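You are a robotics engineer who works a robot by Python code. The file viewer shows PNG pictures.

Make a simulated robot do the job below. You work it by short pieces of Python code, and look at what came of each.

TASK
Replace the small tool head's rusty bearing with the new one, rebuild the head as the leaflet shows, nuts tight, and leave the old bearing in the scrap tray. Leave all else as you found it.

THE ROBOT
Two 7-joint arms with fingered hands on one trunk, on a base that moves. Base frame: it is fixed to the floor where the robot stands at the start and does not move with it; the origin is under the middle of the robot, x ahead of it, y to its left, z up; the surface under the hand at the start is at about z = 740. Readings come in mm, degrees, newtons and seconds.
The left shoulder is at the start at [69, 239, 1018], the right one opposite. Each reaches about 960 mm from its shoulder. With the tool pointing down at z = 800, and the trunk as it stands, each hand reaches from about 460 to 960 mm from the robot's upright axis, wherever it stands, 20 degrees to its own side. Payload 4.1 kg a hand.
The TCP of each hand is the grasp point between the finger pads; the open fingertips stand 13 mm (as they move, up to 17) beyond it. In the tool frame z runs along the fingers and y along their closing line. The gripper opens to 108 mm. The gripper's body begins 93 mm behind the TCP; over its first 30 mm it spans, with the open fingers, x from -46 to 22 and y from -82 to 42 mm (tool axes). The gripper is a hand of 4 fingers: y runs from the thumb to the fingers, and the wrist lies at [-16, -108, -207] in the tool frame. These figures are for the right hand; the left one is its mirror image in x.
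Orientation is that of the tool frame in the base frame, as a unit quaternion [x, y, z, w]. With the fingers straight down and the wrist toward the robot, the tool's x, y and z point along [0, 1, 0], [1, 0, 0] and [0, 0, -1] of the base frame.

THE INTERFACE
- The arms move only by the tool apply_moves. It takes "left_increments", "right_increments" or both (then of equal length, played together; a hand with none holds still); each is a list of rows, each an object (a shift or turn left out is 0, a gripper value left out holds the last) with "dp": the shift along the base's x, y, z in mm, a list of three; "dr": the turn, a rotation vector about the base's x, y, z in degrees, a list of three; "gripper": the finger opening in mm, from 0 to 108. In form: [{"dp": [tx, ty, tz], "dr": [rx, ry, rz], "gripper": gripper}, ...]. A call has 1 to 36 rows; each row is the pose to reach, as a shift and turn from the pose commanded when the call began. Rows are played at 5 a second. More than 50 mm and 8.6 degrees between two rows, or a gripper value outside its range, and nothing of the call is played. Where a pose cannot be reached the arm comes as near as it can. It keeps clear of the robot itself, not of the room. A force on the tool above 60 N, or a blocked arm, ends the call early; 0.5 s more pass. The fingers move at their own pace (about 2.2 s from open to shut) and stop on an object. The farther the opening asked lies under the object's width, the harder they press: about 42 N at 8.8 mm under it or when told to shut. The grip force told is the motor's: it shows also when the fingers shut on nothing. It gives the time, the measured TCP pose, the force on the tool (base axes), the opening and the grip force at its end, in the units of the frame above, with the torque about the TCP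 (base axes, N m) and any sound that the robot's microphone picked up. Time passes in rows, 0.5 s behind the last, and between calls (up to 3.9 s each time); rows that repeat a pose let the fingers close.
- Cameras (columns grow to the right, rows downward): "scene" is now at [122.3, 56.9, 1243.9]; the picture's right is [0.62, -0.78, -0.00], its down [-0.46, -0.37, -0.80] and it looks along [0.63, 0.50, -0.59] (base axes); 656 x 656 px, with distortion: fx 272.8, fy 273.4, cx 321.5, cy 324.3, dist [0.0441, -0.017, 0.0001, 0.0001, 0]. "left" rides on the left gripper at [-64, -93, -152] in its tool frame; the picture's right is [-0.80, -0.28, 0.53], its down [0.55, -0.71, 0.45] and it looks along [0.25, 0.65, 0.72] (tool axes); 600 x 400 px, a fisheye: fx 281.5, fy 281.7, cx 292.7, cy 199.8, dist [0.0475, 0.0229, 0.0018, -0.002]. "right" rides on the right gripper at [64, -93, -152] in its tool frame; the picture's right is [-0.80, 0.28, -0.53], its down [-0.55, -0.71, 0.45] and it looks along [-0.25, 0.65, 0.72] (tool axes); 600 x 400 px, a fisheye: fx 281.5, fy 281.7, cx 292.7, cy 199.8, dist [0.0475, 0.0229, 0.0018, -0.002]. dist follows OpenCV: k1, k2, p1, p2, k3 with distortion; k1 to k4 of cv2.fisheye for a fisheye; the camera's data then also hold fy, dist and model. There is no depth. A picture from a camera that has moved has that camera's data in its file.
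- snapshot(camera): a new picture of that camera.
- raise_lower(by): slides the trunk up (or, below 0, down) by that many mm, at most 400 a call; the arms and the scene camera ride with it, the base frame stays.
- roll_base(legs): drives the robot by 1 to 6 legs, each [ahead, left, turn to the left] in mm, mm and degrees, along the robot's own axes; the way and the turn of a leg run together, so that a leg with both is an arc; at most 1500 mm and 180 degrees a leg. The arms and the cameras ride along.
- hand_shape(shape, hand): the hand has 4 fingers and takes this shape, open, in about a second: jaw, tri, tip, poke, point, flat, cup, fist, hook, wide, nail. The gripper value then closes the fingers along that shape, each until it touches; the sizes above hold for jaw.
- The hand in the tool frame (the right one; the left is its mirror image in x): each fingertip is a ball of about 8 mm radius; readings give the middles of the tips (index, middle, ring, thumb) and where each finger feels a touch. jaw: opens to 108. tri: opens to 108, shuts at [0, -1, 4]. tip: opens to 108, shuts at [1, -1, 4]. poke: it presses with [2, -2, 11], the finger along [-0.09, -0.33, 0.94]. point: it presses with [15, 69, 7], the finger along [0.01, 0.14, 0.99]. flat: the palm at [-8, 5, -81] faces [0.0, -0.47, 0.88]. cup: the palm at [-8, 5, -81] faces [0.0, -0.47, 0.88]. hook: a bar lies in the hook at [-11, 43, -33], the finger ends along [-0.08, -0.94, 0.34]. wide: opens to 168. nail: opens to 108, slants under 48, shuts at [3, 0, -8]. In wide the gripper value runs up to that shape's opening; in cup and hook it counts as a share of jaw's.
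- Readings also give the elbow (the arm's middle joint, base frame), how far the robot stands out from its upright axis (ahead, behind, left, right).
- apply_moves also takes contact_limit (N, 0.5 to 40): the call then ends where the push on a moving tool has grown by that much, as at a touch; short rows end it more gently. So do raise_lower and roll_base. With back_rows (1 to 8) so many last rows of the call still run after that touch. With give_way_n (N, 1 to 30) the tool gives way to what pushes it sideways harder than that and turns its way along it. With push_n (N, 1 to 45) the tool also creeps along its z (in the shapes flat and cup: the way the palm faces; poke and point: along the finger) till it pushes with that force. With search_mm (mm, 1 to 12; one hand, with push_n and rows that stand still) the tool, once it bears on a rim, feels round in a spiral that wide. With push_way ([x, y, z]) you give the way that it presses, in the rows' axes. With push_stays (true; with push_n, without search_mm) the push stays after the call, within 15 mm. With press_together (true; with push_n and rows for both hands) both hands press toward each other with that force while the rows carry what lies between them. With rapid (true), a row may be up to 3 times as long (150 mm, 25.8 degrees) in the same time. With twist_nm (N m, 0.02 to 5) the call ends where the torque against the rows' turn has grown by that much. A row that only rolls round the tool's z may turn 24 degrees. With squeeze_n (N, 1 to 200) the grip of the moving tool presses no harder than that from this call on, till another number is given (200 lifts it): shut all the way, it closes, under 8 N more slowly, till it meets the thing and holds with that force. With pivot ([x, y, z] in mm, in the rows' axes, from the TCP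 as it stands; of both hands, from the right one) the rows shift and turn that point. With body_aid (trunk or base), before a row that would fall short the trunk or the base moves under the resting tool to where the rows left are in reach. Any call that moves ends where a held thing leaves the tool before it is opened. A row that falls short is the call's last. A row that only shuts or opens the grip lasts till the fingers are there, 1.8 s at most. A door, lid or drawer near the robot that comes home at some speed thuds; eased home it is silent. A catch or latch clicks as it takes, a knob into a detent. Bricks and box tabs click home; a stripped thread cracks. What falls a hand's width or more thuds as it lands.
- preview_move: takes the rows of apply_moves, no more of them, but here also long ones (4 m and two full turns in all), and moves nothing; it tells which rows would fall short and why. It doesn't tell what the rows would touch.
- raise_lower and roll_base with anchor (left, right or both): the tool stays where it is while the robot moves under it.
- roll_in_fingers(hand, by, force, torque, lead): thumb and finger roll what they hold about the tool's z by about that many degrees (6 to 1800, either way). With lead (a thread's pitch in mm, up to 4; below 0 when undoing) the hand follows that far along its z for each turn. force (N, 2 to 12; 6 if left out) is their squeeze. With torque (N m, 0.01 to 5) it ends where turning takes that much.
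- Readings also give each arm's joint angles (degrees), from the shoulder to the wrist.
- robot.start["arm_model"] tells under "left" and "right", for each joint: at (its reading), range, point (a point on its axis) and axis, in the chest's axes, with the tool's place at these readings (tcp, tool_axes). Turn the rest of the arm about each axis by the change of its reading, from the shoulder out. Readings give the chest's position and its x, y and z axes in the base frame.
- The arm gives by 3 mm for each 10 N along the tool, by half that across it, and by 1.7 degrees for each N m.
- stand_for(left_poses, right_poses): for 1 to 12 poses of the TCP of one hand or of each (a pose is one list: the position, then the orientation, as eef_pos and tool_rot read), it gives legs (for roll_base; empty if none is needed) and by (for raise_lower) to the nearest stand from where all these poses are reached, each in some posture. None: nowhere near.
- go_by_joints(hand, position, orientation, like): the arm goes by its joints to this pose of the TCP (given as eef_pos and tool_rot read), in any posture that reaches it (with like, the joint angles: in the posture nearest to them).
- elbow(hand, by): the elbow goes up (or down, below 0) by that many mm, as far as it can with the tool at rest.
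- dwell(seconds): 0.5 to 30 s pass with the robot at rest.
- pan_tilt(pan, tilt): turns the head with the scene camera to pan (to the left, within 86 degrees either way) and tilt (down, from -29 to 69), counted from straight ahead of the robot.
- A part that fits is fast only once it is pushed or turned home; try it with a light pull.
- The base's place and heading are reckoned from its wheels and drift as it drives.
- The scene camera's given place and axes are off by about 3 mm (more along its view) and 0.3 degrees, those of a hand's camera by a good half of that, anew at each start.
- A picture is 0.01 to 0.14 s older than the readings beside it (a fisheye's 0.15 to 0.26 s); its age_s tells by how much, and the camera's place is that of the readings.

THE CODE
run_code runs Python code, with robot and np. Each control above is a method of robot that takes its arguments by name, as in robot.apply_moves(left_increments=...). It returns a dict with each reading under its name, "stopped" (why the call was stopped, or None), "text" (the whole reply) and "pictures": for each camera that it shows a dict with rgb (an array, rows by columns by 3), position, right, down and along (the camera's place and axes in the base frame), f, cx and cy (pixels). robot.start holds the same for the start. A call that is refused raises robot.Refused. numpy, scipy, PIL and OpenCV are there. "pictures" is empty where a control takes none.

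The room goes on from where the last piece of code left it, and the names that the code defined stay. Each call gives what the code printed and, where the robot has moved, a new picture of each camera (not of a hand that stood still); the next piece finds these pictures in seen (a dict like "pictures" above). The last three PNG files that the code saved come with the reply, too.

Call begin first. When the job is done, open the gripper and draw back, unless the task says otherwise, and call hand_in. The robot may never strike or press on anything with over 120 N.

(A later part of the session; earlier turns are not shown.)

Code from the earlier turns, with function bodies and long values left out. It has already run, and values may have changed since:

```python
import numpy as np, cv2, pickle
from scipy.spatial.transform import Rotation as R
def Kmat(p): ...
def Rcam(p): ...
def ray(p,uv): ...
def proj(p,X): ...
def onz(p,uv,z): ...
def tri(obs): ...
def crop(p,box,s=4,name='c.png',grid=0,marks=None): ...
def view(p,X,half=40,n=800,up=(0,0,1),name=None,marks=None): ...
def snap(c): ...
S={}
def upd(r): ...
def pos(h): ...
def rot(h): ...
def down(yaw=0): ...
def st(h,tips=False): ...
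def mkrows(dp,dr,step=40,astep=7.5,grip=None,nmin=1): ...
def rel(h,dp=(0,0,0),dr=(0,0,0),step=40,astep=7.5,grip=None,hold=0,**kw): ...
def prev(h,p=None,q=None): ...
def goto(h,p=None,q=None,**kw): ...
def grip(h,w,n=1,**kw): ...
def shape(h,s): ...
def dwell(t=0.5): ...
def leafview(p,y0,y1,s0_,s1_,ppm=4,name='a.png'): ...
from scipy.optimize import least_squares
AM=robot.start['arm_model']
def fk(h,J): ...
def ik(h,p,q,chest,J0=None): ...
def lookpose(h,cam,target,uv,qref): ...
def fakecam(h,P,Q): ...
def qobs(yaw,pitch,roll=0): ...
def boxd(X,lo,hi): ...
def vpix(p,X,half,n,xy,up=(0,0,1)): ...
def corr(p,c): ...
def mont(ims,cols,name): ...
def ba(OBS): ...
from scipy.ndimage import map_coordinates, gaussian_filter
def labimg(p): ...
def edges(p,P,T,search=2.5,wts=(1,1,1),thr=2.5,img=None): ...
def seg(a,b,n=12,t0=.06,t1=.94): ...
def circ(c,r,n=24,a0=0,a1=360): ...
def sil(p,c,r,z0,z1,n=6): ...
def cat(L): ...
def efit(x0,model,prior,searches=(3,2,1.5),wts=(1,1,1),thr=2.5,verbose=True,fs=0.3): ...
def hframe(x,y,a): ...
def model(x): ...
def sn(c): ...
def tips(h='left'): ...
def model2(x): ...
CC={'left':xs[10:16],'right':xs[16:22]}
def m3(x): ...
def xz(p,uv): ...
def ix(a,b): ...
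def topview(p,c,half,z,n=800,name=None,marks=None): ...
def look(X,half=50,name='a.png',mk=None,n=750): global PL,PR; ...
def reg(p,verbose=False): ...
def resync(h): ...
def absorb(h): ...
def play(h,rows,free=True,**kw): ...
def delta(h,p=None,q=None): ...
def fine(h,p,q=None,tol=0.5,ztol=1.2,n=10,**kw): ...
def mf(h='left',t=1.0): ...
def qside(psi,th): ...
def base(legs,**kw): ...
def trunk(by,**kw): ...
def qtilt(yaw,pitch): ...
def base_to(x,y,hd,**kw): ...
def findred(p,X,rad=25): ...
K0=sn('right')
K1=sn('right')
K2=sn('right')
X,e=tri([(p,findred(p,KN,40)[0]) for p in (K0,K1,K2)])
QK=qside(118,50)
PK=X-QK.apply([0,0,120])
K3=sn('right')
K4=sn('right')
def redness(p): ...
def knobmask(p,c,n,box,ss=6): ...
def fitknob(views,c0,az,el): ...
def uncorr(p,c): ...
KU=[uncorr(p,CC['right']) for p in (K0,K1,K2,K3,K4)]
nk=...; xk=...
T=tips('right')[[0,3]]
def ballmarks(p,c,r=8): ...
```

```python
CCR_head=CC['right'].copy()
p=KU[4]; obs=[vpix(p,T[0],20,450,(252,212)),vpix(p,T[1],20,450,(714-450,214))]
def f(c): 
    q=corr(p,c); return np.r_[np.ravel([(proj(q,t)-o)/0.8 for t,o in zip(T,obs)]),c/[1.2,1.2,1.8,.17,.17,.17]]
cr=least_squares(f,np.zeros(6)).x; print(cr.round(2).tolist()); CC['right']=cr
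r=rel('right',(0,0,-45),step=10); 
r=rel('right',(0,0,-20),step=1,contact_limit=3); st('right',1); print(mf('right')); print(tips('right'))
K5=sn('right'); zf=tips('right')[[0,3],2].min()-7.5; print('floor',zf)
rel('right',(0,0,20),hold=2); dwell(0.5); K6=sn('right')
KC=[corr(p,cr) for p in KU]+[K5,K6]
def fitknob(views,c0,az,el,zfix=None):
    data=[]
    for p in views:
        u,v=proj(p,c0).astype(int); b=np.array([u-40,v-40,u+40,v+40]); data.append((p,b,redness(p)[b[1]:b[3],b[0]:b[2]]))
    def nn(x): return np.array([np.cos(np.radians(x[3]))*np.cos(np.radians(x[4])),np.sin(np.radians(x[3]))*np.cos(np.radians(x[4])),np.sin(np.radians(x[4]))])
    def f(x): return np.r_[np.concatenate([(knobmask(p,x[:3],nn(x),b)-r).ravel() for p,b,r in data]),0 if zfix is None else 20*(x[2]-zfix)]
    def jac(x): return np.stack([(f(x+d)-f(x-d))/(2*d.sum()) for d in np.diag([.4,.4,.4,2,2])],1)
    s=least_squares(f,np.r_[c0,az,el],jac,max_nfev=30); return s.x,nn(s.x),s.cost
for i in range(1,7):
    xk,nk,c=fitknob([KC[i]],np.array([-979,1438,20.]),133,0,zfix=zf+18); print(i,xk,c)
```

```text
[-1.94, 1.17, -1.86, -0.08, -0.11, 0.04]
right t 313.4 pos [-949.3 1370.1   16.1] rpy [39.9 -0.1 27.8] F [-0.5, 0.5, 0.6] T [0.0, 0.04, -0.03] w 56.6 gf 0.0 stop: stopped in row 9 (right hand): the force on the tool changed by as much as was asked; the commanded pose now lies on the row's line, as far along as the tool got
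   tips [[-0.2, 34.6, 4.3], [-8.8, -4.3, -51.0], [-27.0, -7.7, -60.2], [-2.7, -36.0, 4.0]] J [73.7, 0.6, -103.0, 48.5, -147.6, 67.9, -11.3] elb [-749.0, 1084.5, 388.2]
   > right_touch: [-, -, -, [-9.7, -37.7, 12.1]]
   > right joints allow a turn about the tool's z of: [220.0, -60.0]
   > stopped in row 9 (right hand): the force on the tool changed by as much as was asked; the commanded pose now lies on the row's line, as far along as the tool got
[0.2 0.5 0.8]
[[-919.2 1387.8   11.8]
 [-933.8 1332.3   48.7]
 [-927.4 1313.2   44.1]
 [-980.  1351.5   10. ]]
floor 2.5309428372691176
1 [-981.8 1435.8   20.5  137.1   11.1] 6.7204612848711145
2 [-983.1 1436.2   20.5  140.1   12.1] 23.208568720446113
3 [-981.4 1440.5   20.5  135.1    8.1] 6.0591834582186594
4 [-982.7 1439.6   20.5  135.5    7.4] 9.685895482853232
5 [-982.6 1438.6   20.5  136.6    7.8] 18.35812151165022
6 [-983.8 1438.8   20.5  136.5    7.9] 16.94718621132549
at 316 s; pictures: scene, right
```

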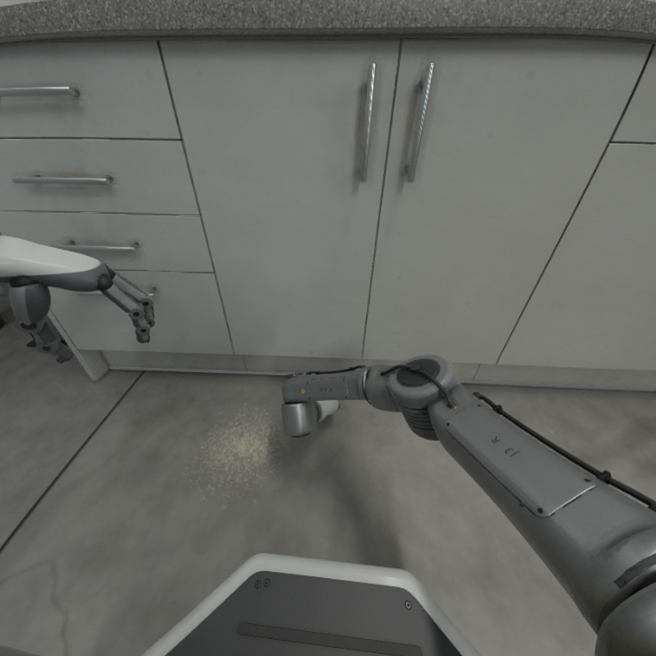

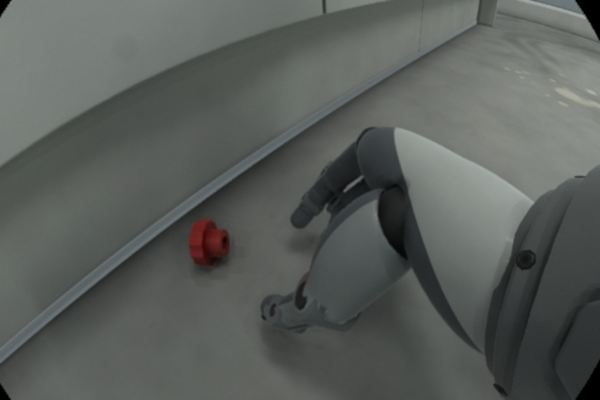

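```python
print('plinth foot',onz(K6,(130,280),0.6),onz(K6,(220,202),0.6),onz(K6,(50,335),0.6))
xk,nk,c=fitknob([K5,K6],np.array([-982,1440,19.]),135,0,zfix=19); print(xk)
QK=qside(133,52); G=xk[:3]-QK.apply([-1,-0.5,4])
grip('right',50)
goto('right',G-QK.apply([0,0,45]),QK,step=10,contact_limit=4); st('right')
r=goto('right',G-QK.apply([0,0,20]),QK,step=5,contact_limit=4); dwell(0.5); st('right')
K7=sn('right'); x2,_,_=fitknob([K7],xk[:3],135,0,zfix=19); print(x2)
G=x2[:3]-QK.apply([-1,-0.5,4])
r=goto('right',G,QK,step=3,contact_limit=3); 
if not r['stopped']: fine('right',G,QK,tol=0.8,ztol=0.8)
dwell(0.5); st('right',1)
K8=sn('right'); view(K8,x2[:3],50,800,name='a.png',marks=np.r_[[x2[:3]],tips('right')[[0,3]]])
```

```text
plinth foot [-1054.2  1474.4     0.6] [-940.3 1486.     0.6] [-1148.1  1482.5     0.6]
[-982.8 1440.1   19.   136.     7.2]
right t 319.7 pos [-961.3 1419.7   58.4] rpy [38.1 -0.4 43. ] F [-0.2, -0.3, 0.3] T [-0.06, -0.01, 0.01] w 50.9 gf 0.0 stop: None
   > right joints allow a turn about the tool's z of: [60.0, -30.0]
right t 321.9 pos [-972.1 1430.9   38.3] rpy [38.1 -0.3 43. ] F [-0.2, 0.2, 0.6] T [0.0, 0.01, 0.0] w 50.9 gf 0.1 stop: None
   > left_mean force: [-0.37, 0.14, -0.21]
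   > right_mean force: [-0.23, 0.2, -0.12]
[-983.  1440.9   19.   134.9    6.6]
right t 324.9 pos [-981.1 1439.7   23.2] rpy [38.2  0.1 42.9] F [-0.4, 0.0, 0.3] T [-0.01, 0.02, 0.01] w 50.9 gf 0.0 stop: None
   tips [[-0.3, 31.9, 4.1], [-8.8, -4.3, -51.0], [-27.0, -7.7, -60.2], [-2.2, -33.1, 3.6]] J [70.9, -3.0, -90.7, 27.9, -151.4, 45.6, -37.6] elb [-769.8, 1070.8, 377.8]
   > left_mean force: [-0.03, -0.08, -0.12]
   > right_mean force: [0.35, 0.12, 0.19]
at 325 s; pictures: scene, right, a.png
```

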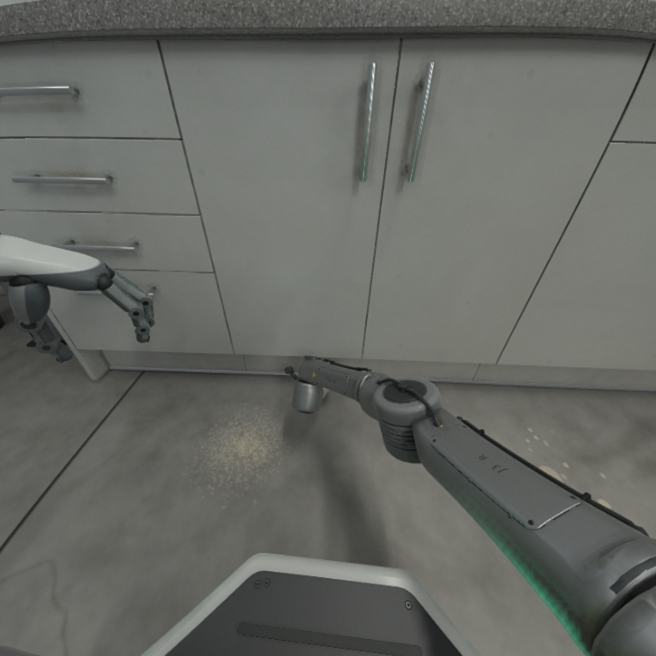

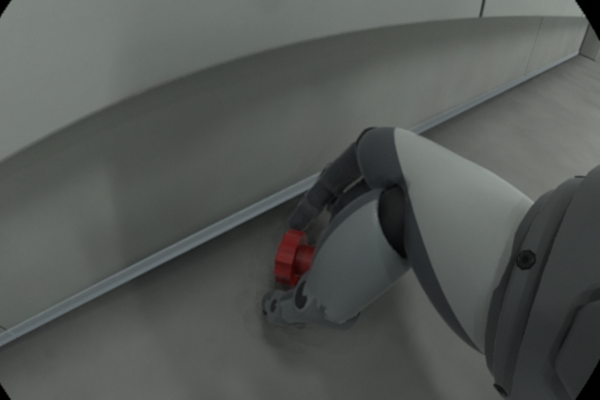

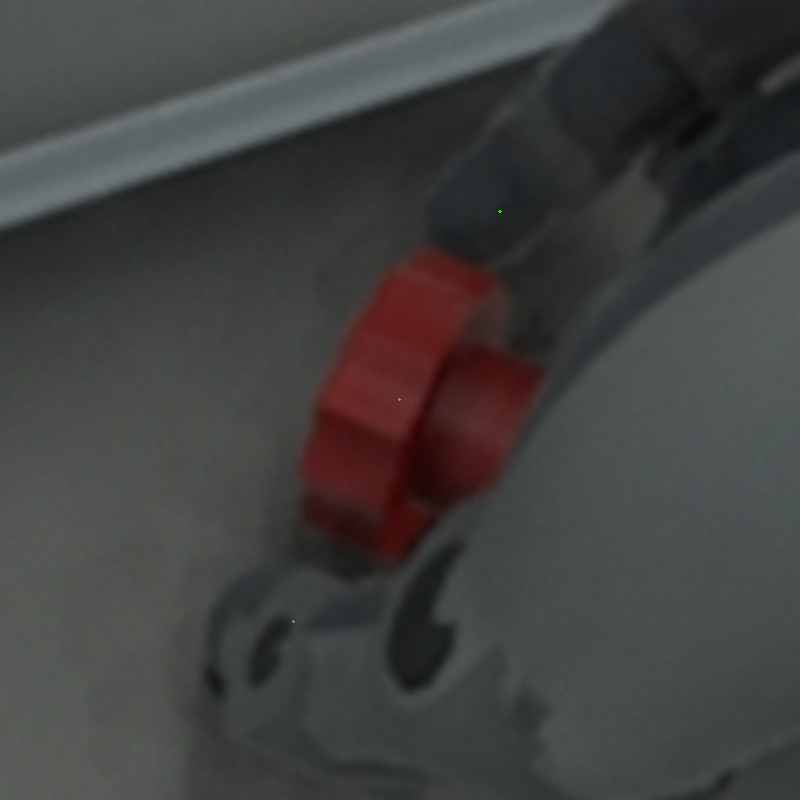

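```python
grip('right',0,squeeze_n=5); grip('right',0,n=4); st('right',1)
K9=sn('right'); view(K9,x2[:3],50,800,name='a.png',marks=np.r_[[x2[:3]],tips('right')[[0,3]]])
```

```text
right t 327.5 pos [-981.1 1439.7   23.2] rpy [38.2  0.2 42.9] F [1.0, 1.0, -0.3] T [0.0, -0.01, -0.04] w 34.2 gf 5.1 stop: None
   tips [[0.1, 22.7, 4.3], [-8.6, -2.6, -60.9], [-27.6, -4.6, -70.3], [-1.3, -27.6, 3.1]] J [70.9, -3.0, -90.7, 27.9, -151.4, 45.6, -37.6] elb [-773.0, 1066.4, 374.2]
   > left_mean force: [-0.17, -0.09, -0.24]
   > right_mean force: [0.15, 0.13, 0.14]
   > right_touch: [[-0.7, 16.7, 4.6], -, -, [-2.2, -20.3, 2.1]]
   > right joints allow a turn about the tool's z of: [10.0, -40.0]
at 328 s; pictures: scene, right, a.png
```

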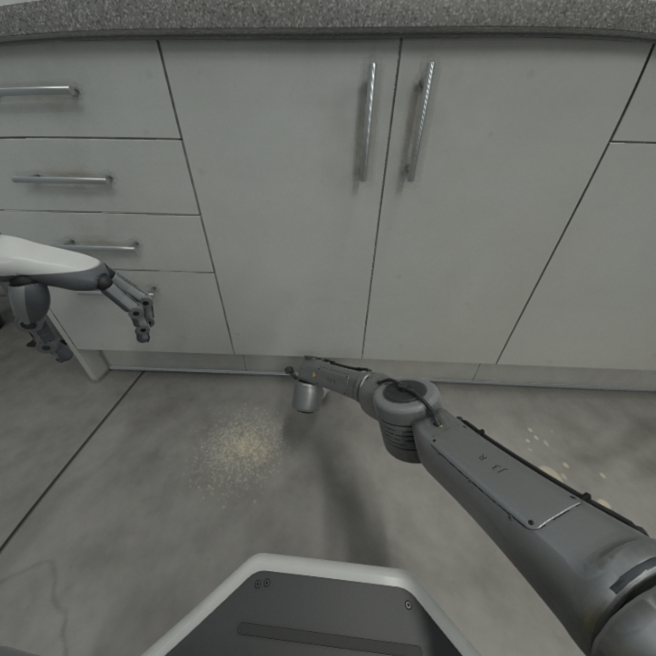

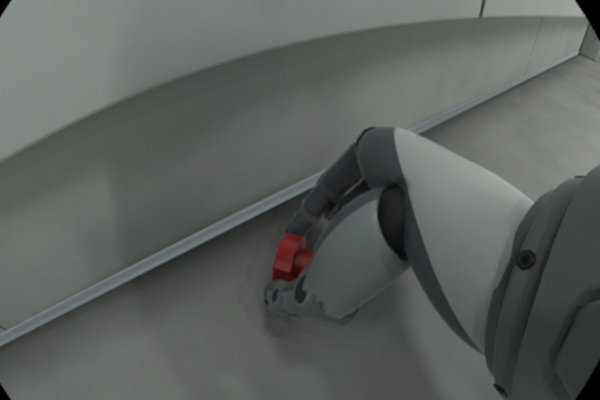

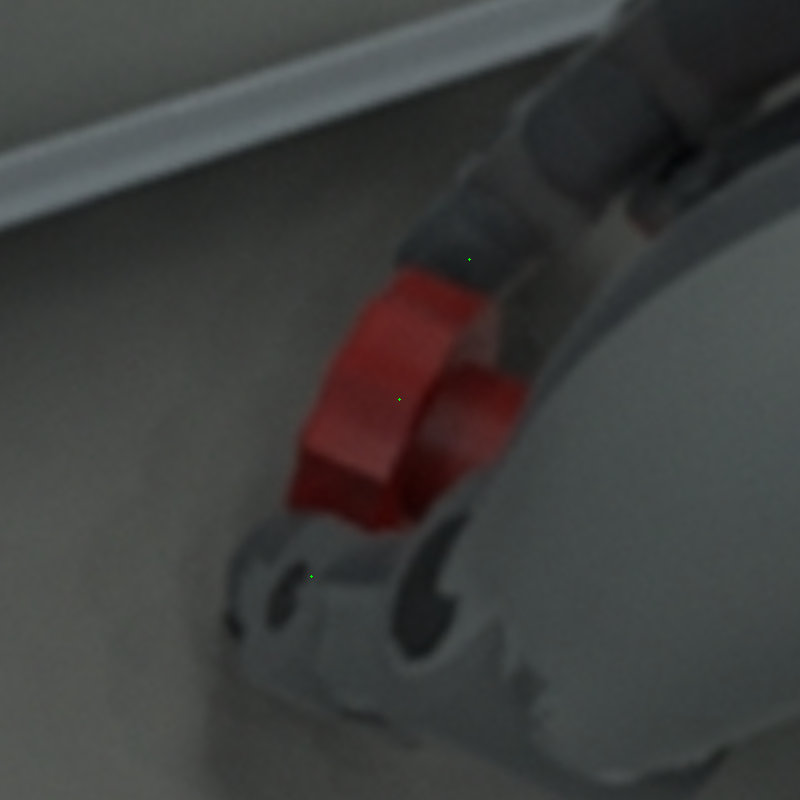

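```python
def tch(h): return np.round([t for t in (S.get(h+'_touch') or []) if t is not None],1).tolist()
_upd=upd
def upd(r):
    for h in('left','right'): S.pop(h+'_touch',None)
    _upd(r)
    for l in (r.get('text') or '').split('\n'):
        if l.startswith('heard'): print('   !!',l)
    return r
rel('right',(3,-3,12),step=4); st('right')
rel('right',(30,-120,5),step=20); st('right')
A0=sn('right')
for i in range(4):
    dwell(6); print(S['right_gripper_width'],S['right_gripper_force'],tch('right'))
A1=sn('right')
mont([crop(p,(230,190,350,320),6,None) for p in (K9,A0,A1)],3,'a.png')
```

```text
right t 328.8 pos [-978.  1436.4   34. ] rpy [38.2  0.1 42.9] F [0.1, -0.6, 0.3] T [-0.01, 0.0, 0.0] w 34.2 gf 5.6 stop: None
   > right_touch: [[0.9, 17.0, 4.4], -, -, [-2.6, -20.3, 1.9]]
   > right joints allow a turn about the tool's z of: [20.0, -40.0]
right t 330.7 pos [-947.4 1315.    40.7] rpy [38.3  0.1 42.9] F [0.5, 0.2, 0.3] T [0.01, 0.0, 0.0] w 34.0 gf 5.4 stop: None
   > right_touch: [[0.5, 17.4, 4.7], -, -, [-2.2, -20.9, 2.3]]
   > right joints allow a turn about the tool's z of: [230.0, -40.0]
33.9 5.2 [[-0.8, 16.6, 5.2], [-1.6, -19.5, 2.1]]
33.5 4.7 [[-0.2, 16.8, 4.7], [-2.7, -20.4, 2.5]]
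33.5 5.3 [[0.0, 17.0, 4.7], [-1.1, -19.6, 2.4]]
33.8 4.8 [[0.4, 17.1, 5.6], [-2.1, -19.6, 2.2]]
at 355 s; pictures: scene, right
```

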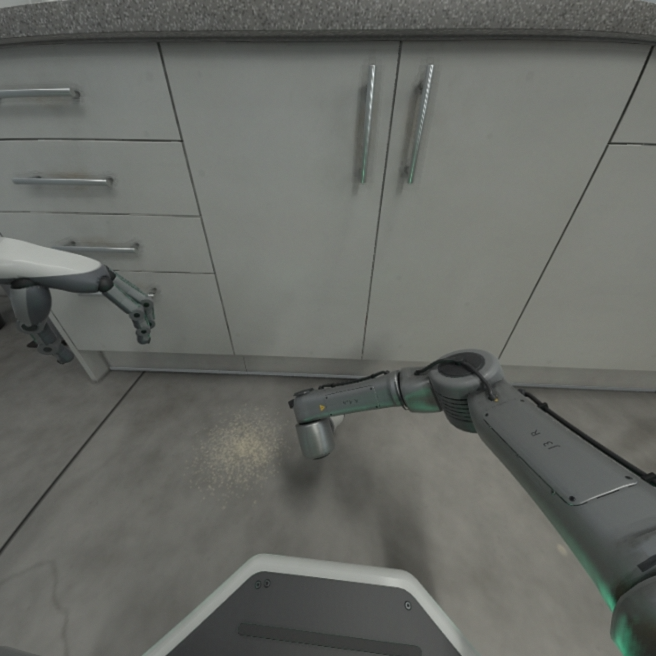

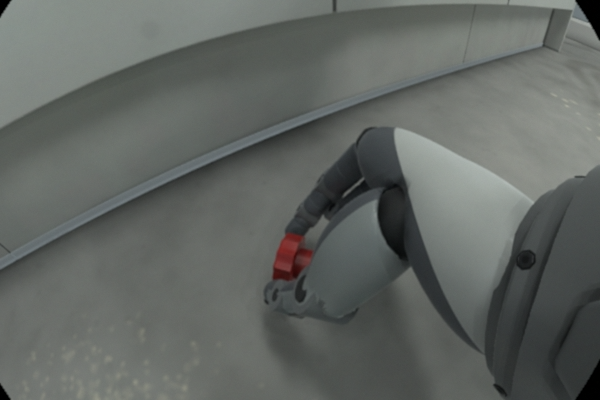

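```python
print(prev('right',(-830,1140,430),QK).split('\n')[0])
r=goto('right',(-860,1200,250),QK,step=25); st('right')
r=goto('right',(-830,1140,430),QK,step=25); st('right',1)
assert not r['stopped']
trunk(320); r=trunk(310); st('right'); st('left')
```

```text
every row is in reach
right t 357.4 pos [-859.7 1200.   249.1] rpy [38.2  0.1 42.9] F [0.0, 0.1, -0.9] T [-0.02, 0.0, 0.03] w 33.8 gf 4.7 stop: None
   > right_touch: [[-0.1, 16.9, 5.3], -, -, [-2.2, -20.2, 1.9]]
   > right joints allow a turn about the tool's z of: [230.0, -40.0]
right t 360.3 pos [-829.4 1139.6  430.8] rpy [38.2  0.2 42.9] F [-0.2, 0.5, -1.4] T [-0.03, -0.01, 0.04] w 33.8 gf 4.8 stop: None
   tips [[0.1, 22.7, 4.3], [-8.6, -2.6, -60.9], [-27.6, -4.6, -70.3], [-1.7, -25.6, 3.3]] J [112.6, 49.4, -85.2, 136.1, -115.5, 94.0, -8.9] elb [-524.3, 1050.9, 722.7]
   > right_touch: [[-0.4, 16.5, 4.5], -, -, [-1.4, -19.1, 2.2]]
   > right joints allow a turn about the tool's z of: [270.0, -20.0]
chest [-890.3, 654.0, 835.5] None
chest [-891.1, 655.9, 1147.0] None
right t 368.9 pos [-830.2 1140.5 1059.5] rpy [38.2  0.2 42.9] F [-0.2, 0.3, 0.1] T [-0.03, -0.03, 0.01] w 34.2 gf 5.5 stop: None
   > right_touch: [[-0.2, 17.1, 5.0], -, -, [-2.4, -20.0, 1.8]]
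left t 368.9 pos [-1205.7  1054.9  1139.5] rpy [ 0.1  0.  39.2] F [0.0, 0.5, 0.9] T [0.01, 0.0, -0.02] w 70.5 gf 0.0 stop: None
   > right_touch: [[-0.2, 17.1, 5.0], -, -, [-2.4, -20.0, 1.8]]
at 369 s; pictures: scene, right, left
```

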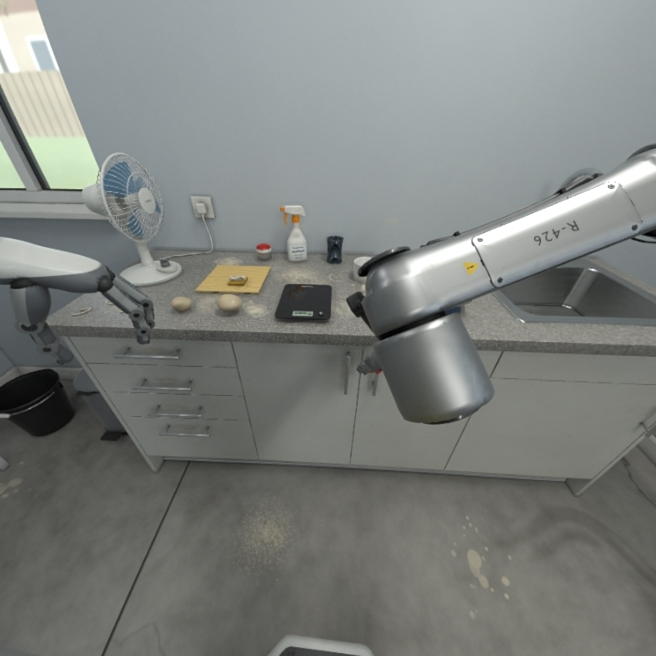

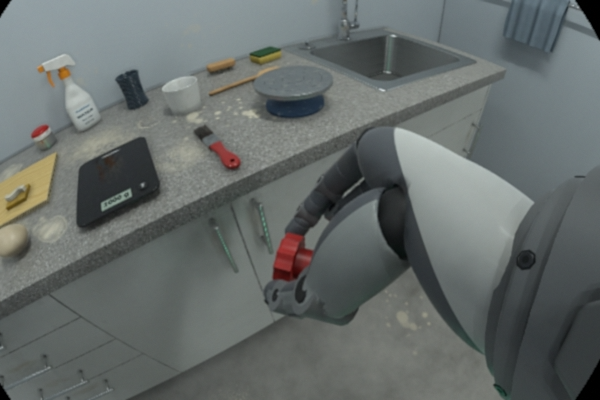

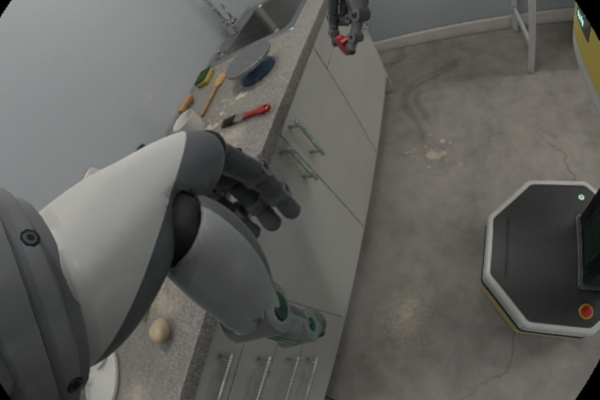

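```python
base_to(-380,650,90); print(tch('right'))
base_to(-365,80,90); print(tch('right'))
base([[0,0,-90]]); print(tch('right'))
upd(robot.pan_tilt(pan=12,tilt=42)); st('right'); st('left')
```

```text
base [-380.5, 654.4, 90.7] [520.0, 289.0, 687.0, 430.0] None
[[0.2, 17.1, 5.1], [-2.4, -20.0, 3.2]]
base [-361.3, 85.2, 90.5] [521.0, 289.0, 687.0, 430.0] None
[[0.4, 17.1, 5.0], [-0.8, -19.2, 1.6]]
base [-365.6, 87.5, -0.6] [520.0, 289.0, 687.0, 430.0] None
[[-0.7, 17.0, 5.4], [-0.8, -19.3, 3.2]]
right t 382.7 pos [ 123.    29.1 1060.6] rpy [ 38.1   0.1 -46.9] F [0.6, 0.3, 0.3] T [-0.02, -0.03, 0.0] w 31.8 gf 5.3 stop: None
   > right_touch: [[0.2, 16.7, 5.1], -, -, [-1.1, -18.3, 2.9]]
left t 382.7 pos [  36.6  404.3 1139.9] rpy [  0.    0.1 -50.7] F [-0.6, -0.5, -0.4] T [0.0, 0.0, 0.01] w 70.5 gf 0.1 stop: None
   > right_touch: [[0.2, 16.7, 5.1], -, -, [-1.1, -18.3, 2.9]]
at 383 s; pictures: scene, right, left
```

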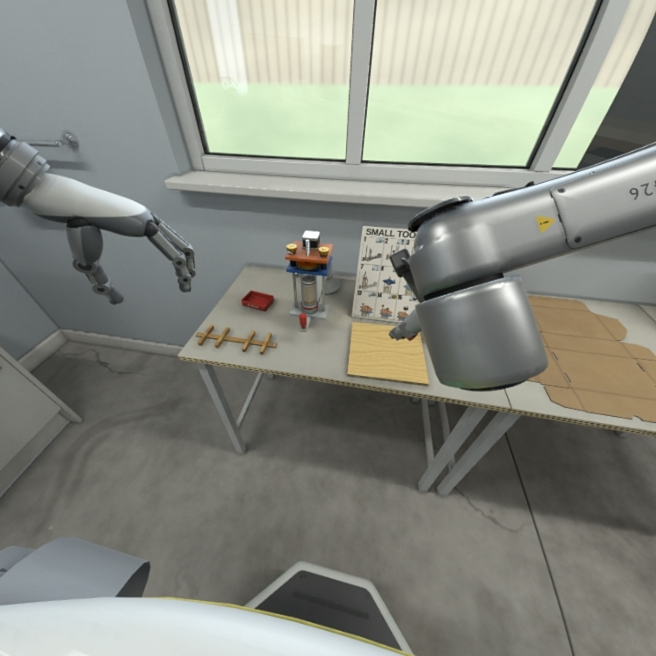

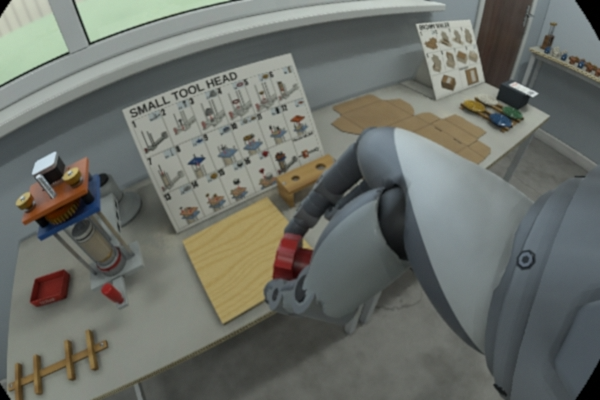

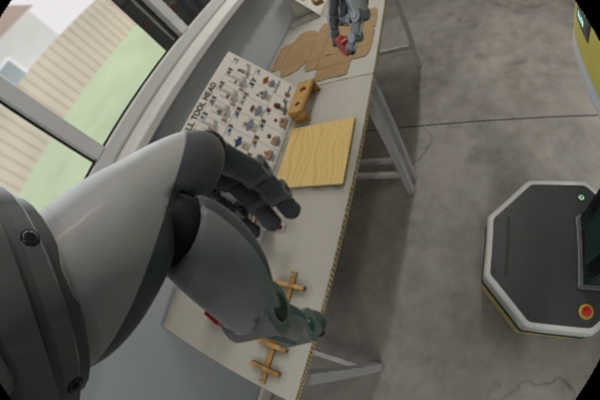

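```python
base_to(-72,80,0); st('right',1)
def ikm(h,p,q):
    best=None; rs=np.random.RandomState(0); rg=np.array(AM[h]['range'])
    for J0 in [S[h+'_joint angles'],AM[h]['at']]:
        o=ik(h,p,q,np.array(S['chest position']),J0)
        if best is None or (o[1]>1,-o[2])<(best[1]>1,-best[2]): best=o
    return best
nt=np.array([0.84,0,0.54]); ut=np.array([0.54,0,-0.84])
for psi,sg,K in [(45,-1,(400,0,890)),(30,-1,(420,0,890)),(60,-1,(400,0,890)),(80,1,(370,-40,890)),(90,1,(370,-40,890))]:
    Qr=qside(psi,-15); z=-Qr.apply(nt); y=sg*Qr.apply(ut); Ql=R.from_matrix(np.c_[np.cross(y,z),y,z])
    a=ikm('right',K,Qr); b=ikm('left',K,Ql)
    print(psi,sg,'R %.0f/%.0f'%a[1:],a[0],'L %.0f/%.0f'%b[1:],b[0],'Lwrist',K+Ql.apply((16,-108,-207)),'Rwrist',K+Qr.apply((-16,-108,-207)))
    print('   ',prev('right',K,Qr).split('\n')[0][:150])
```

```text
base [-72.8, 83.1, -0.5] [520.0, 289.0, 688.0, 430.0] None
right t 385.5 pos [ 417.3   27.  1061.5] rpy [ 38.1   0.1 -46.4] F [-0.4, 0.0, 0.2] T [0.01, 0.0, 0.01] w 30.9 gf 4.8 stop: None
   tips [[1.5, 21.6, 4.7], [-8.6, -2.6, -60.9], [-27.6, -4.6, -70.3], [-1.7, -25.6, 3.3]] J [113.5, 49.2, -86.1, 136.2, -115.2, 93.5, -8.3] elb [328.4, -276.4, 1360.5]
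   > right_touch: [[0.1, 16.8, 4.5], -, -, [-1.9, -18.8, 2.8]]
45 -1 R 0/29 [ -20.1    9.9  -23.5  115.  -123.7  -15.1 -137. ] L 200/0 [-66.  147.   61.9 144.   63.  -36.5 153.8] Lwrist [ 360.5  -16.8 1120.1] Rwrist [185.2 -62.1 821. ]
    right hand would fall short: row 2, 3, 4, 5, 6, 7, 8, 9 (row 2: joint 4 at its end (1 is at the shoulder); short by 7.0 mm and 3.0 degrees; another po
30 -1 R 26/0 [ 106.1  -20.2 -147.   112.9 -122.3  115.   111.8] L 200/0 [-66.  147.   60.  142.8  54.6 -34.8 144.7] Lwrist [ 377.5   -6.  1120.1] Rwrist [196.4  -4.4 821. ]
    right hand would fall short: row 7, 8, 9, 10 (row 7: the arm would meet the robot's body; short by 5.0 mm and 2.0 degrees; another posture of the arm 
60 -1 R 0/30 [  -9.9   29.4  -30.8  114.1 -115.4  -17.3 -127.2] L 204/0 [-66.  147.   63.7 144.   70.7 -37.8 163.4] Lwrist [ 366.2  -26.5 1120.1] Rwrist [ 208.6 -115.6  821. ]
    right hand would fall short: row 2, 3, 4, 5, 6, 7, 8, 9, 10 (row 2: joint 4 at its end (1 is at the shoulder); short by 7.0 mm and 3.0 degrees; anothe
80 1 R 0/32 [  25.8   65.3  -77.   111.9 -106.4  -48.9 -105.3] L 0/21 [ 57.3  33.8 -62.2 123.4  76.7 -48.3  -8.7] Lwrist [ 414.6  120.6 1054.3] Rwrist [ 229.6 -214.1  821. ]
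    right hand would fall short: row 2, 3, 4, 5, 6, 7, 8, 9, 10, 11 (row 2: joint 4 at its end (1 is at the shoulder); short by 9.0 mm and 3.0 degrees; an
90 1 R 0/36 [  38.2   67.3  -87.8  108.2 -113.7  -51.5  -91.6] L 0/19 [ 81.1  41.4 -97.5 125.2  37.2 -18.   42.2] Lwrist [ 386.   125.9 1054.3] Rwrist [ 262.  -235.8  821. ]
    right hand would fall short: row 2, 3, 4, 5, 6, 7, 8, 9, 10, 11 (row 2: joint 4 at its end (1 is at the shoulder); short by 9.0 mm and 4.0 degrees; an
at 386 s; pictures: scene, right, left
```

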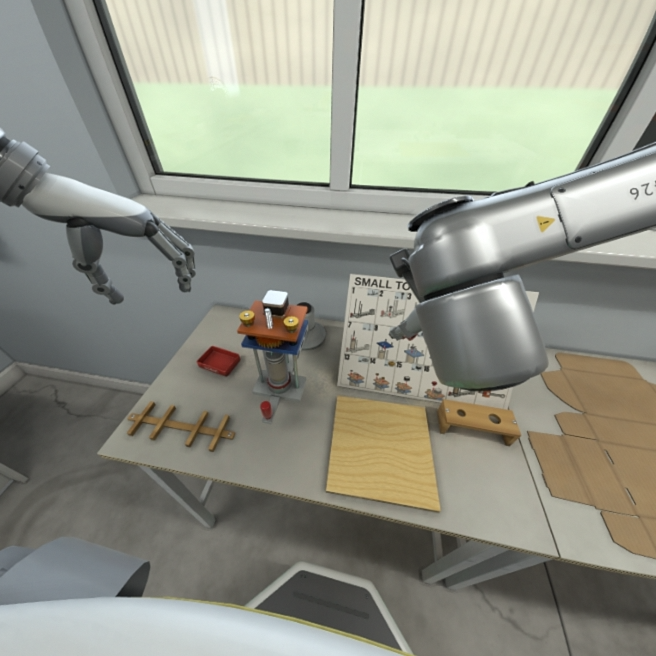

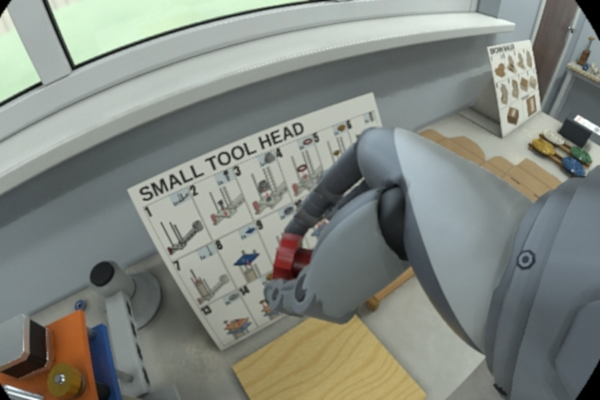

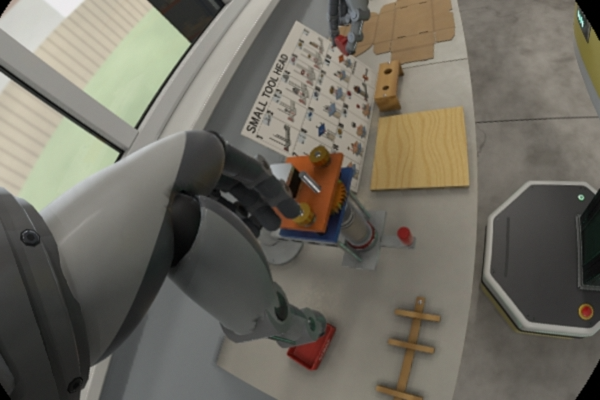

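```python
Qp=qside(80,52)
t=prev('right',(390,-30,830),Qp); print(t.split('\n')[0])
if not t.startswith('every'): 
    Qp=qside(60,52); print(prev('right',(390,-30,830),Qp).split('\n')[0])
r=goto('right',(400,0,900),qside(55,52),step=25); st('right')
r=goto('right',(380,-10,800),Qp,step=25); st('right')
r=rel('right',(0,0,-20),step=5,contact_limit=3)
if not r['stopped']: r=rel('right',(0,0,-20),step=1.2,contact_limit=2.5)
st('right',1); print(mf('right',0.5))
A2=sn('right'); mont([crop(p,(230,190,350,320),6,None) for p in (A1,A2)],2,'a.png')
```

```text
right hand would fall short: row 3, 4, 5, 6 (row 3: joint 4 at its end (1 is at the shoulder); short by 21.0 mm and 3.0 degrees; another posture of the arm reaches the last pose; with body_aid the robot looks for a place from which the rows are in reach)
every row is in reach
right t 387.4 pos [398.9  -1.1 898.1] rpy [ 38.1  -0.2 -35.1] F [0.6, 0.5, -0.9] T [0.01, -0.02, -0.02] w 32.4 gf 5.3 stop: None
   > right_touch: [[0.7, 16.9, 4.2], -, -, [-0.9, -19.4, 3.2]]
   > right joints allow a turn about the tool's z of: [310.0, 0.0]
right t 388.9 pos [380.1 -11.2 797.6] rpy [ 38.1  -0.  -30.1] F [-1.6, -0.7, -1.1] T [-0.04, 0.0, -0.03] w 31.0 gf 4.5 stop: None
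   > right_touch: [[-0.5, 17.7, 4.8], -, -, [-2.6, -19.2, 3.5]]
   > right joints allow a turn about the tool's z of: [360.0, 0.0]
right t 392.0 pos [380.9 -11.1 774.1] rpy [ 37.8  -0.  -30.3] F [-0.2, -0.5, 1.4] T [0.01, -0.01, 0.0] w 32.1 gf 5.0 stop: stopped in row 6 (right hand): the force on the tool changed by as much as was asked; the commanded pose now lies on the row's line, as far along as the tool got
   tips [[0.6, 22.0, 4.7], [-8.6, -2.6, -60.9], [-27.6, -4.6, -70.3], [-1.7, -25.6, 3.3]] J [103.3, 10.4, -140.8, 135.6, -163.6, 88.3, 39.1] elb [390.3, -67.7, 1210.7]
   > right_touch: [[0.7, 16.1, 5.4], -, -, [-1.6, -20.3, 2.1]]
   > right joints allow a turn about the tool's z of: [360.0, 0.0]
   > stopped in row 6 (right hand): the force on the tool changed by as much as was asked; the commanded pose now lies on the row's line, as far along as the tool got
[0.3 0.1 0.7]
at 392 s; pictures: scene, right, a.png
```

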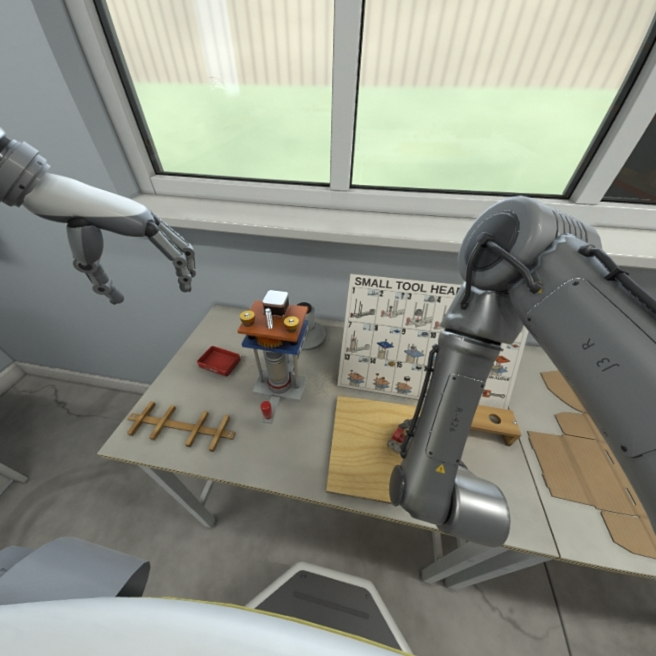

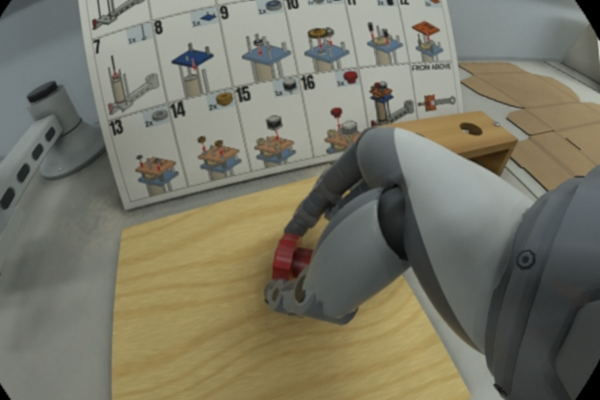

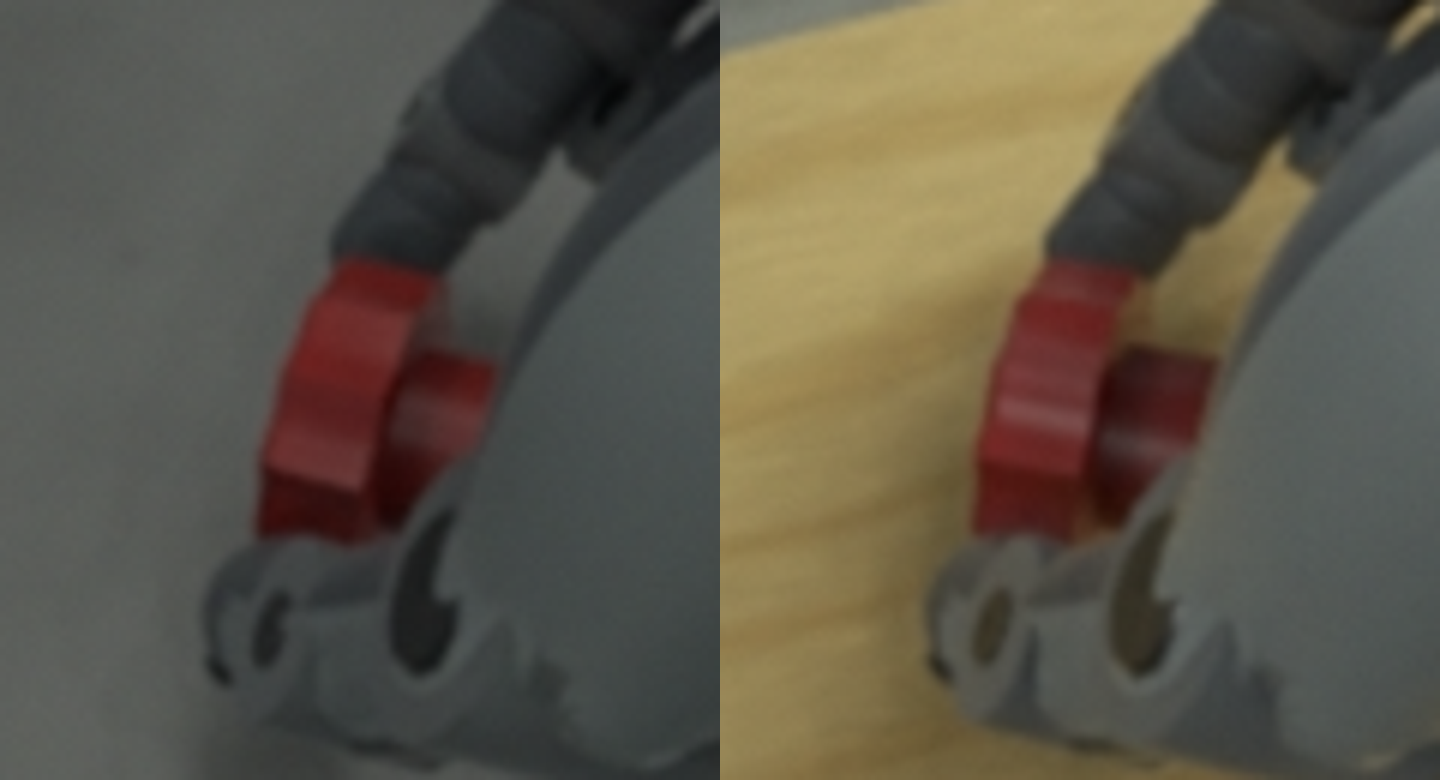

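```python
grip('right',52); st('right')
s=sn('scene'); print(onz(s,(247,315),1029),onz(s,(291,321),1029),'handle',onz(s,(266,404),863))
A3=sn('right')
c0=pos('right')+rot('right').apply([-1,-1.5,3.6]); print(c0)
KC0=c0.copy()
for th in(70,90,110,125):
    Q=qside(60,th); print(th,prev('right',c0-Q.apply([-1,-1.5,3.6]),Q).split('\n')[0][:160],'wrist',c0+Q.apply((-16,-108,-207)),'cam',c0+Q.apply((64,-93,-152)))
view(A3,c0,50,700,name='a.png')
```

```text
right t 394.0 pos [380.9 -11.2 773.9] rpy [ 37.8  -0.  -30.3] F [-0.2, -0.9, -0.3] T [0.01, -0.02, 0.0] w 50.9 gf 0.1 stop: None
   > left_mean force: [0.13, 0.07, -0.04]
   > right_mean force: [0.0, -0.14, 0.61]
   > right joints allow a turn about the tool's z of: [360.0, 0.0]
[ 421.1  318.8 1029. ] [ 421.8  232.8 1029. ] handle [341.6 275.  863. ]
[380.3  -9.2 770.4]
70 every row is in reach wrist [243.9 -29.6 959.5] cam [303.9  44.3 935.2]
90 every row is in reach wrist [278.8  30.9 977.4] cam [331.8  92.7 922.4]
110 every row is in reach wrist [314.7  93.1 970.4] cam [355.8 134.4 891.4]
125 every row is in reach wrist [339.6 136.3 949.2] cam [369.6 158.2 858.2]
at 394 s; pictures: scene, right, a.png
```

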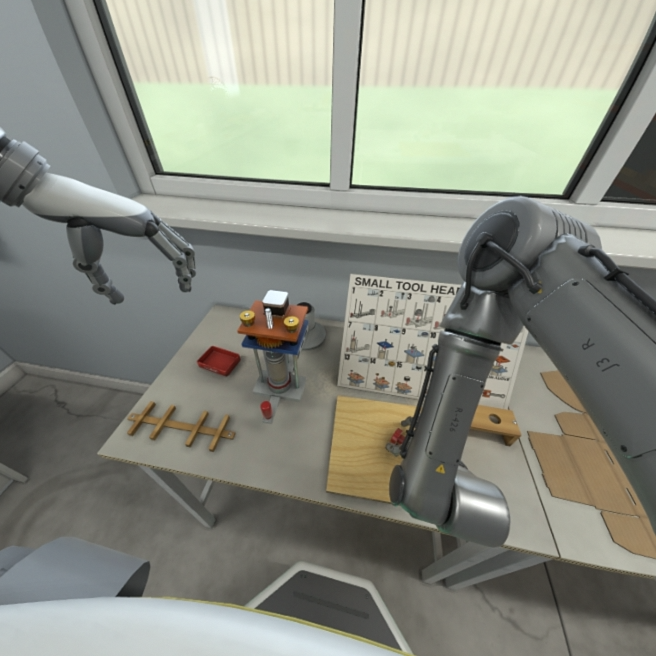

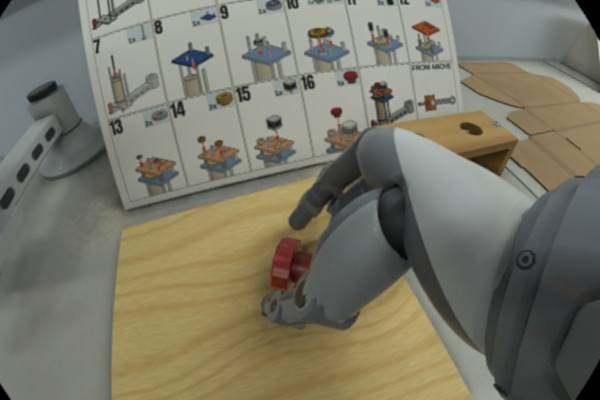

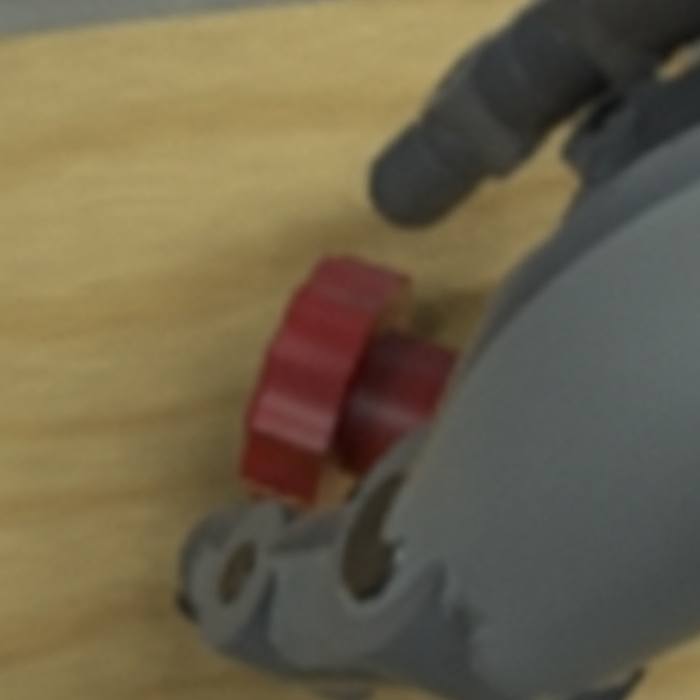

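```python
rel('right',(0,0,50),step=10,grip=56)
Q=qside(60,90); goto('right',c0+[0,0,60],Q,hold=2); dwell(0.5); B1=sn('right'); st('right',1)
Q=qside(60,125); goto('right',c0-Q.apply([8,0,55]),Q,step=15,astep=5,hold=2); dwell(0.5); B2=sn('right'); st('right',1)
def redness(p):
    a=p['rgb'].astype(np.float32); return np.clip((a[...,0]/(a[...,1]+3)-1.35)/0.7,0,1)
for vs,zf_ in(([B1],770.5),([B2],770.5),([B1,B2],None)):
    xk,nk,c=fitknob(vs,c0+[-3,2,0],60,0,zfix=zf_); print(xk,c)
mont([view(p,xk[:3],50,600,marks=[xk[:3],xk[:3]+6*nk,xk[:3]-19*nk]) for p in (B1,B2)],2,'a.png')
```

```text
right t 398.6 pos [378.2  -9.8 830.4] rpy [  0.2  -0.1 -30.1] F [-0.2, 1.0, -0.5] T [0.02, -0.02, -0.01] w 54.6 gf 0.0 stop: None
   tips [[-0.2, 34.7, 5.3], [-9.7, -4.7, -50.9], [-26.7, -8.6, -59.9], [-3.4, -36.3, 3.5]] J [124.4, 14.0, -131.9, 123.3, -111.8, 56.3, -13.7] elb [339.7, -49.6, 1353.1]
   > left_mean force: [-0.06, 0.18, -0.28]
   > right_mean force: [0.04, -0.26, 0.27]
right t 401.3 pos [391.   13.1 820.2] rpy [-34.6   0.2 -30.1] F [0.8, -0.4, 0.0] T [0.0, -0.01, 0.01] w 54.6 gf 0.0 stop: None
   tips [[-0.2, 34.7, 5.3], [-9.7, -4.7, -50.9], [-26.7, -8.6, -59.9], [-3.4, -36.3, 3.5]] J [108.3, 11.4, -119.4, 94.8, -88.6, 88.2, -63.6] elb [379.1, -60.1, 1257.6]
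   > left_mean force: [-0.03, 0.08, -0.02]
   > right_mean force: [0.4, -0.07, 0.08]
[375.2  -5.2 770.5  54.8 -12.2] 44.69144637728484
[376.1  -2.5 770.5  53.3 -16.9] 100.31549820393998
[376.   -9.8 763.8  52.2 -18.1] 102.33345
at 401 s; pictures: scene, right, a.png
```

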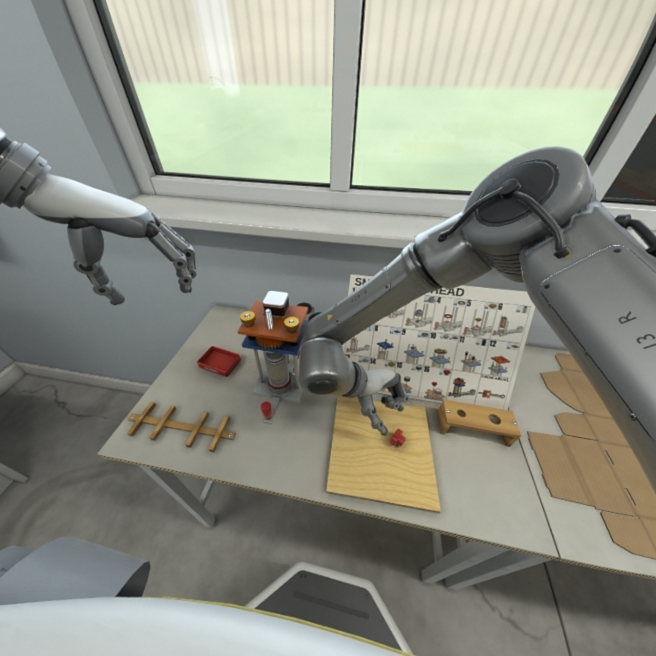

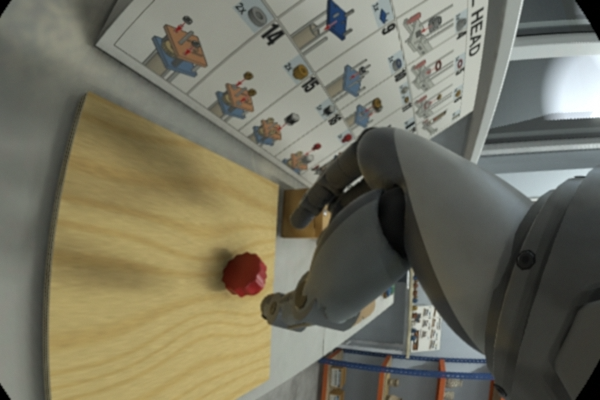

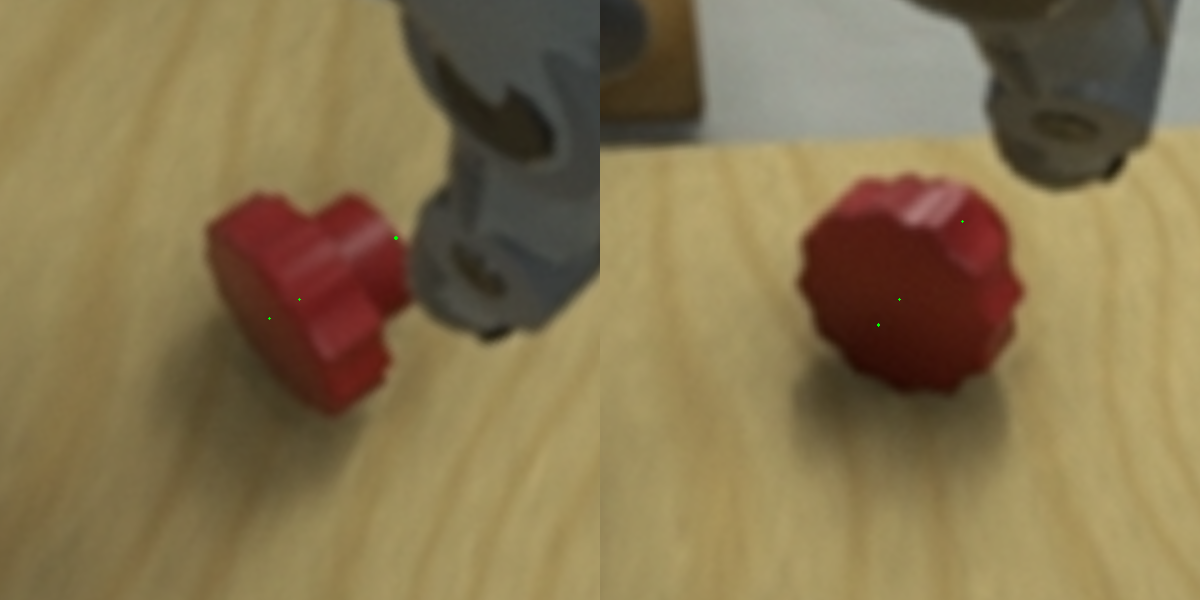

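```python
Xt,e=tri([(B1,vpix(B1,xk[:3],50,600,(270,323))),(B2,vpix(B2,xk[:3],50,600,(290,301)))]); print(Xt,e)
print(onz(B1,vpix(B1,xk[:3],50,600,(270,323)),770.5),onz(B2,vpix(B2,xk[:3],50,600,(290,301)),770.5))
def knobmarks(c,n):
    n=n/np.linalg.norm(n); e1=np.cross(n,[0.3,0.2,1]);e1/=np.linalg.norm(e1);e2=np.cross(n,e1)
    a=np.linspace(0,2*np.pi,30,endpoint=False); ring=np.cos(a)[:,None]*e1+np.sin(a)[:,None]*e2
    return np.r_[c+6*n+18.4*ring,c-6*n+18.4*ring,c-19*n+11*ring]
n_=np.array([np.cos(np.radians(56)),np.sin(np.radians(56)),0]); ck=Xt-6*n_; print(ck)
mont([view(p,ck,40,600,marks=knobmarks(ck,n_)) for p in (A3,B1,B2)],3,'a.png')
```

```text
[377.5  -1.1 769.9] [array([ 0.1, -0.3]), array([-0.1,  0.2])]
[377.1  -0.7 770.5] [377.7  -0.5 770.5]
[374.1  -6.  769.9]
at 401 s; pictures: a.png
```

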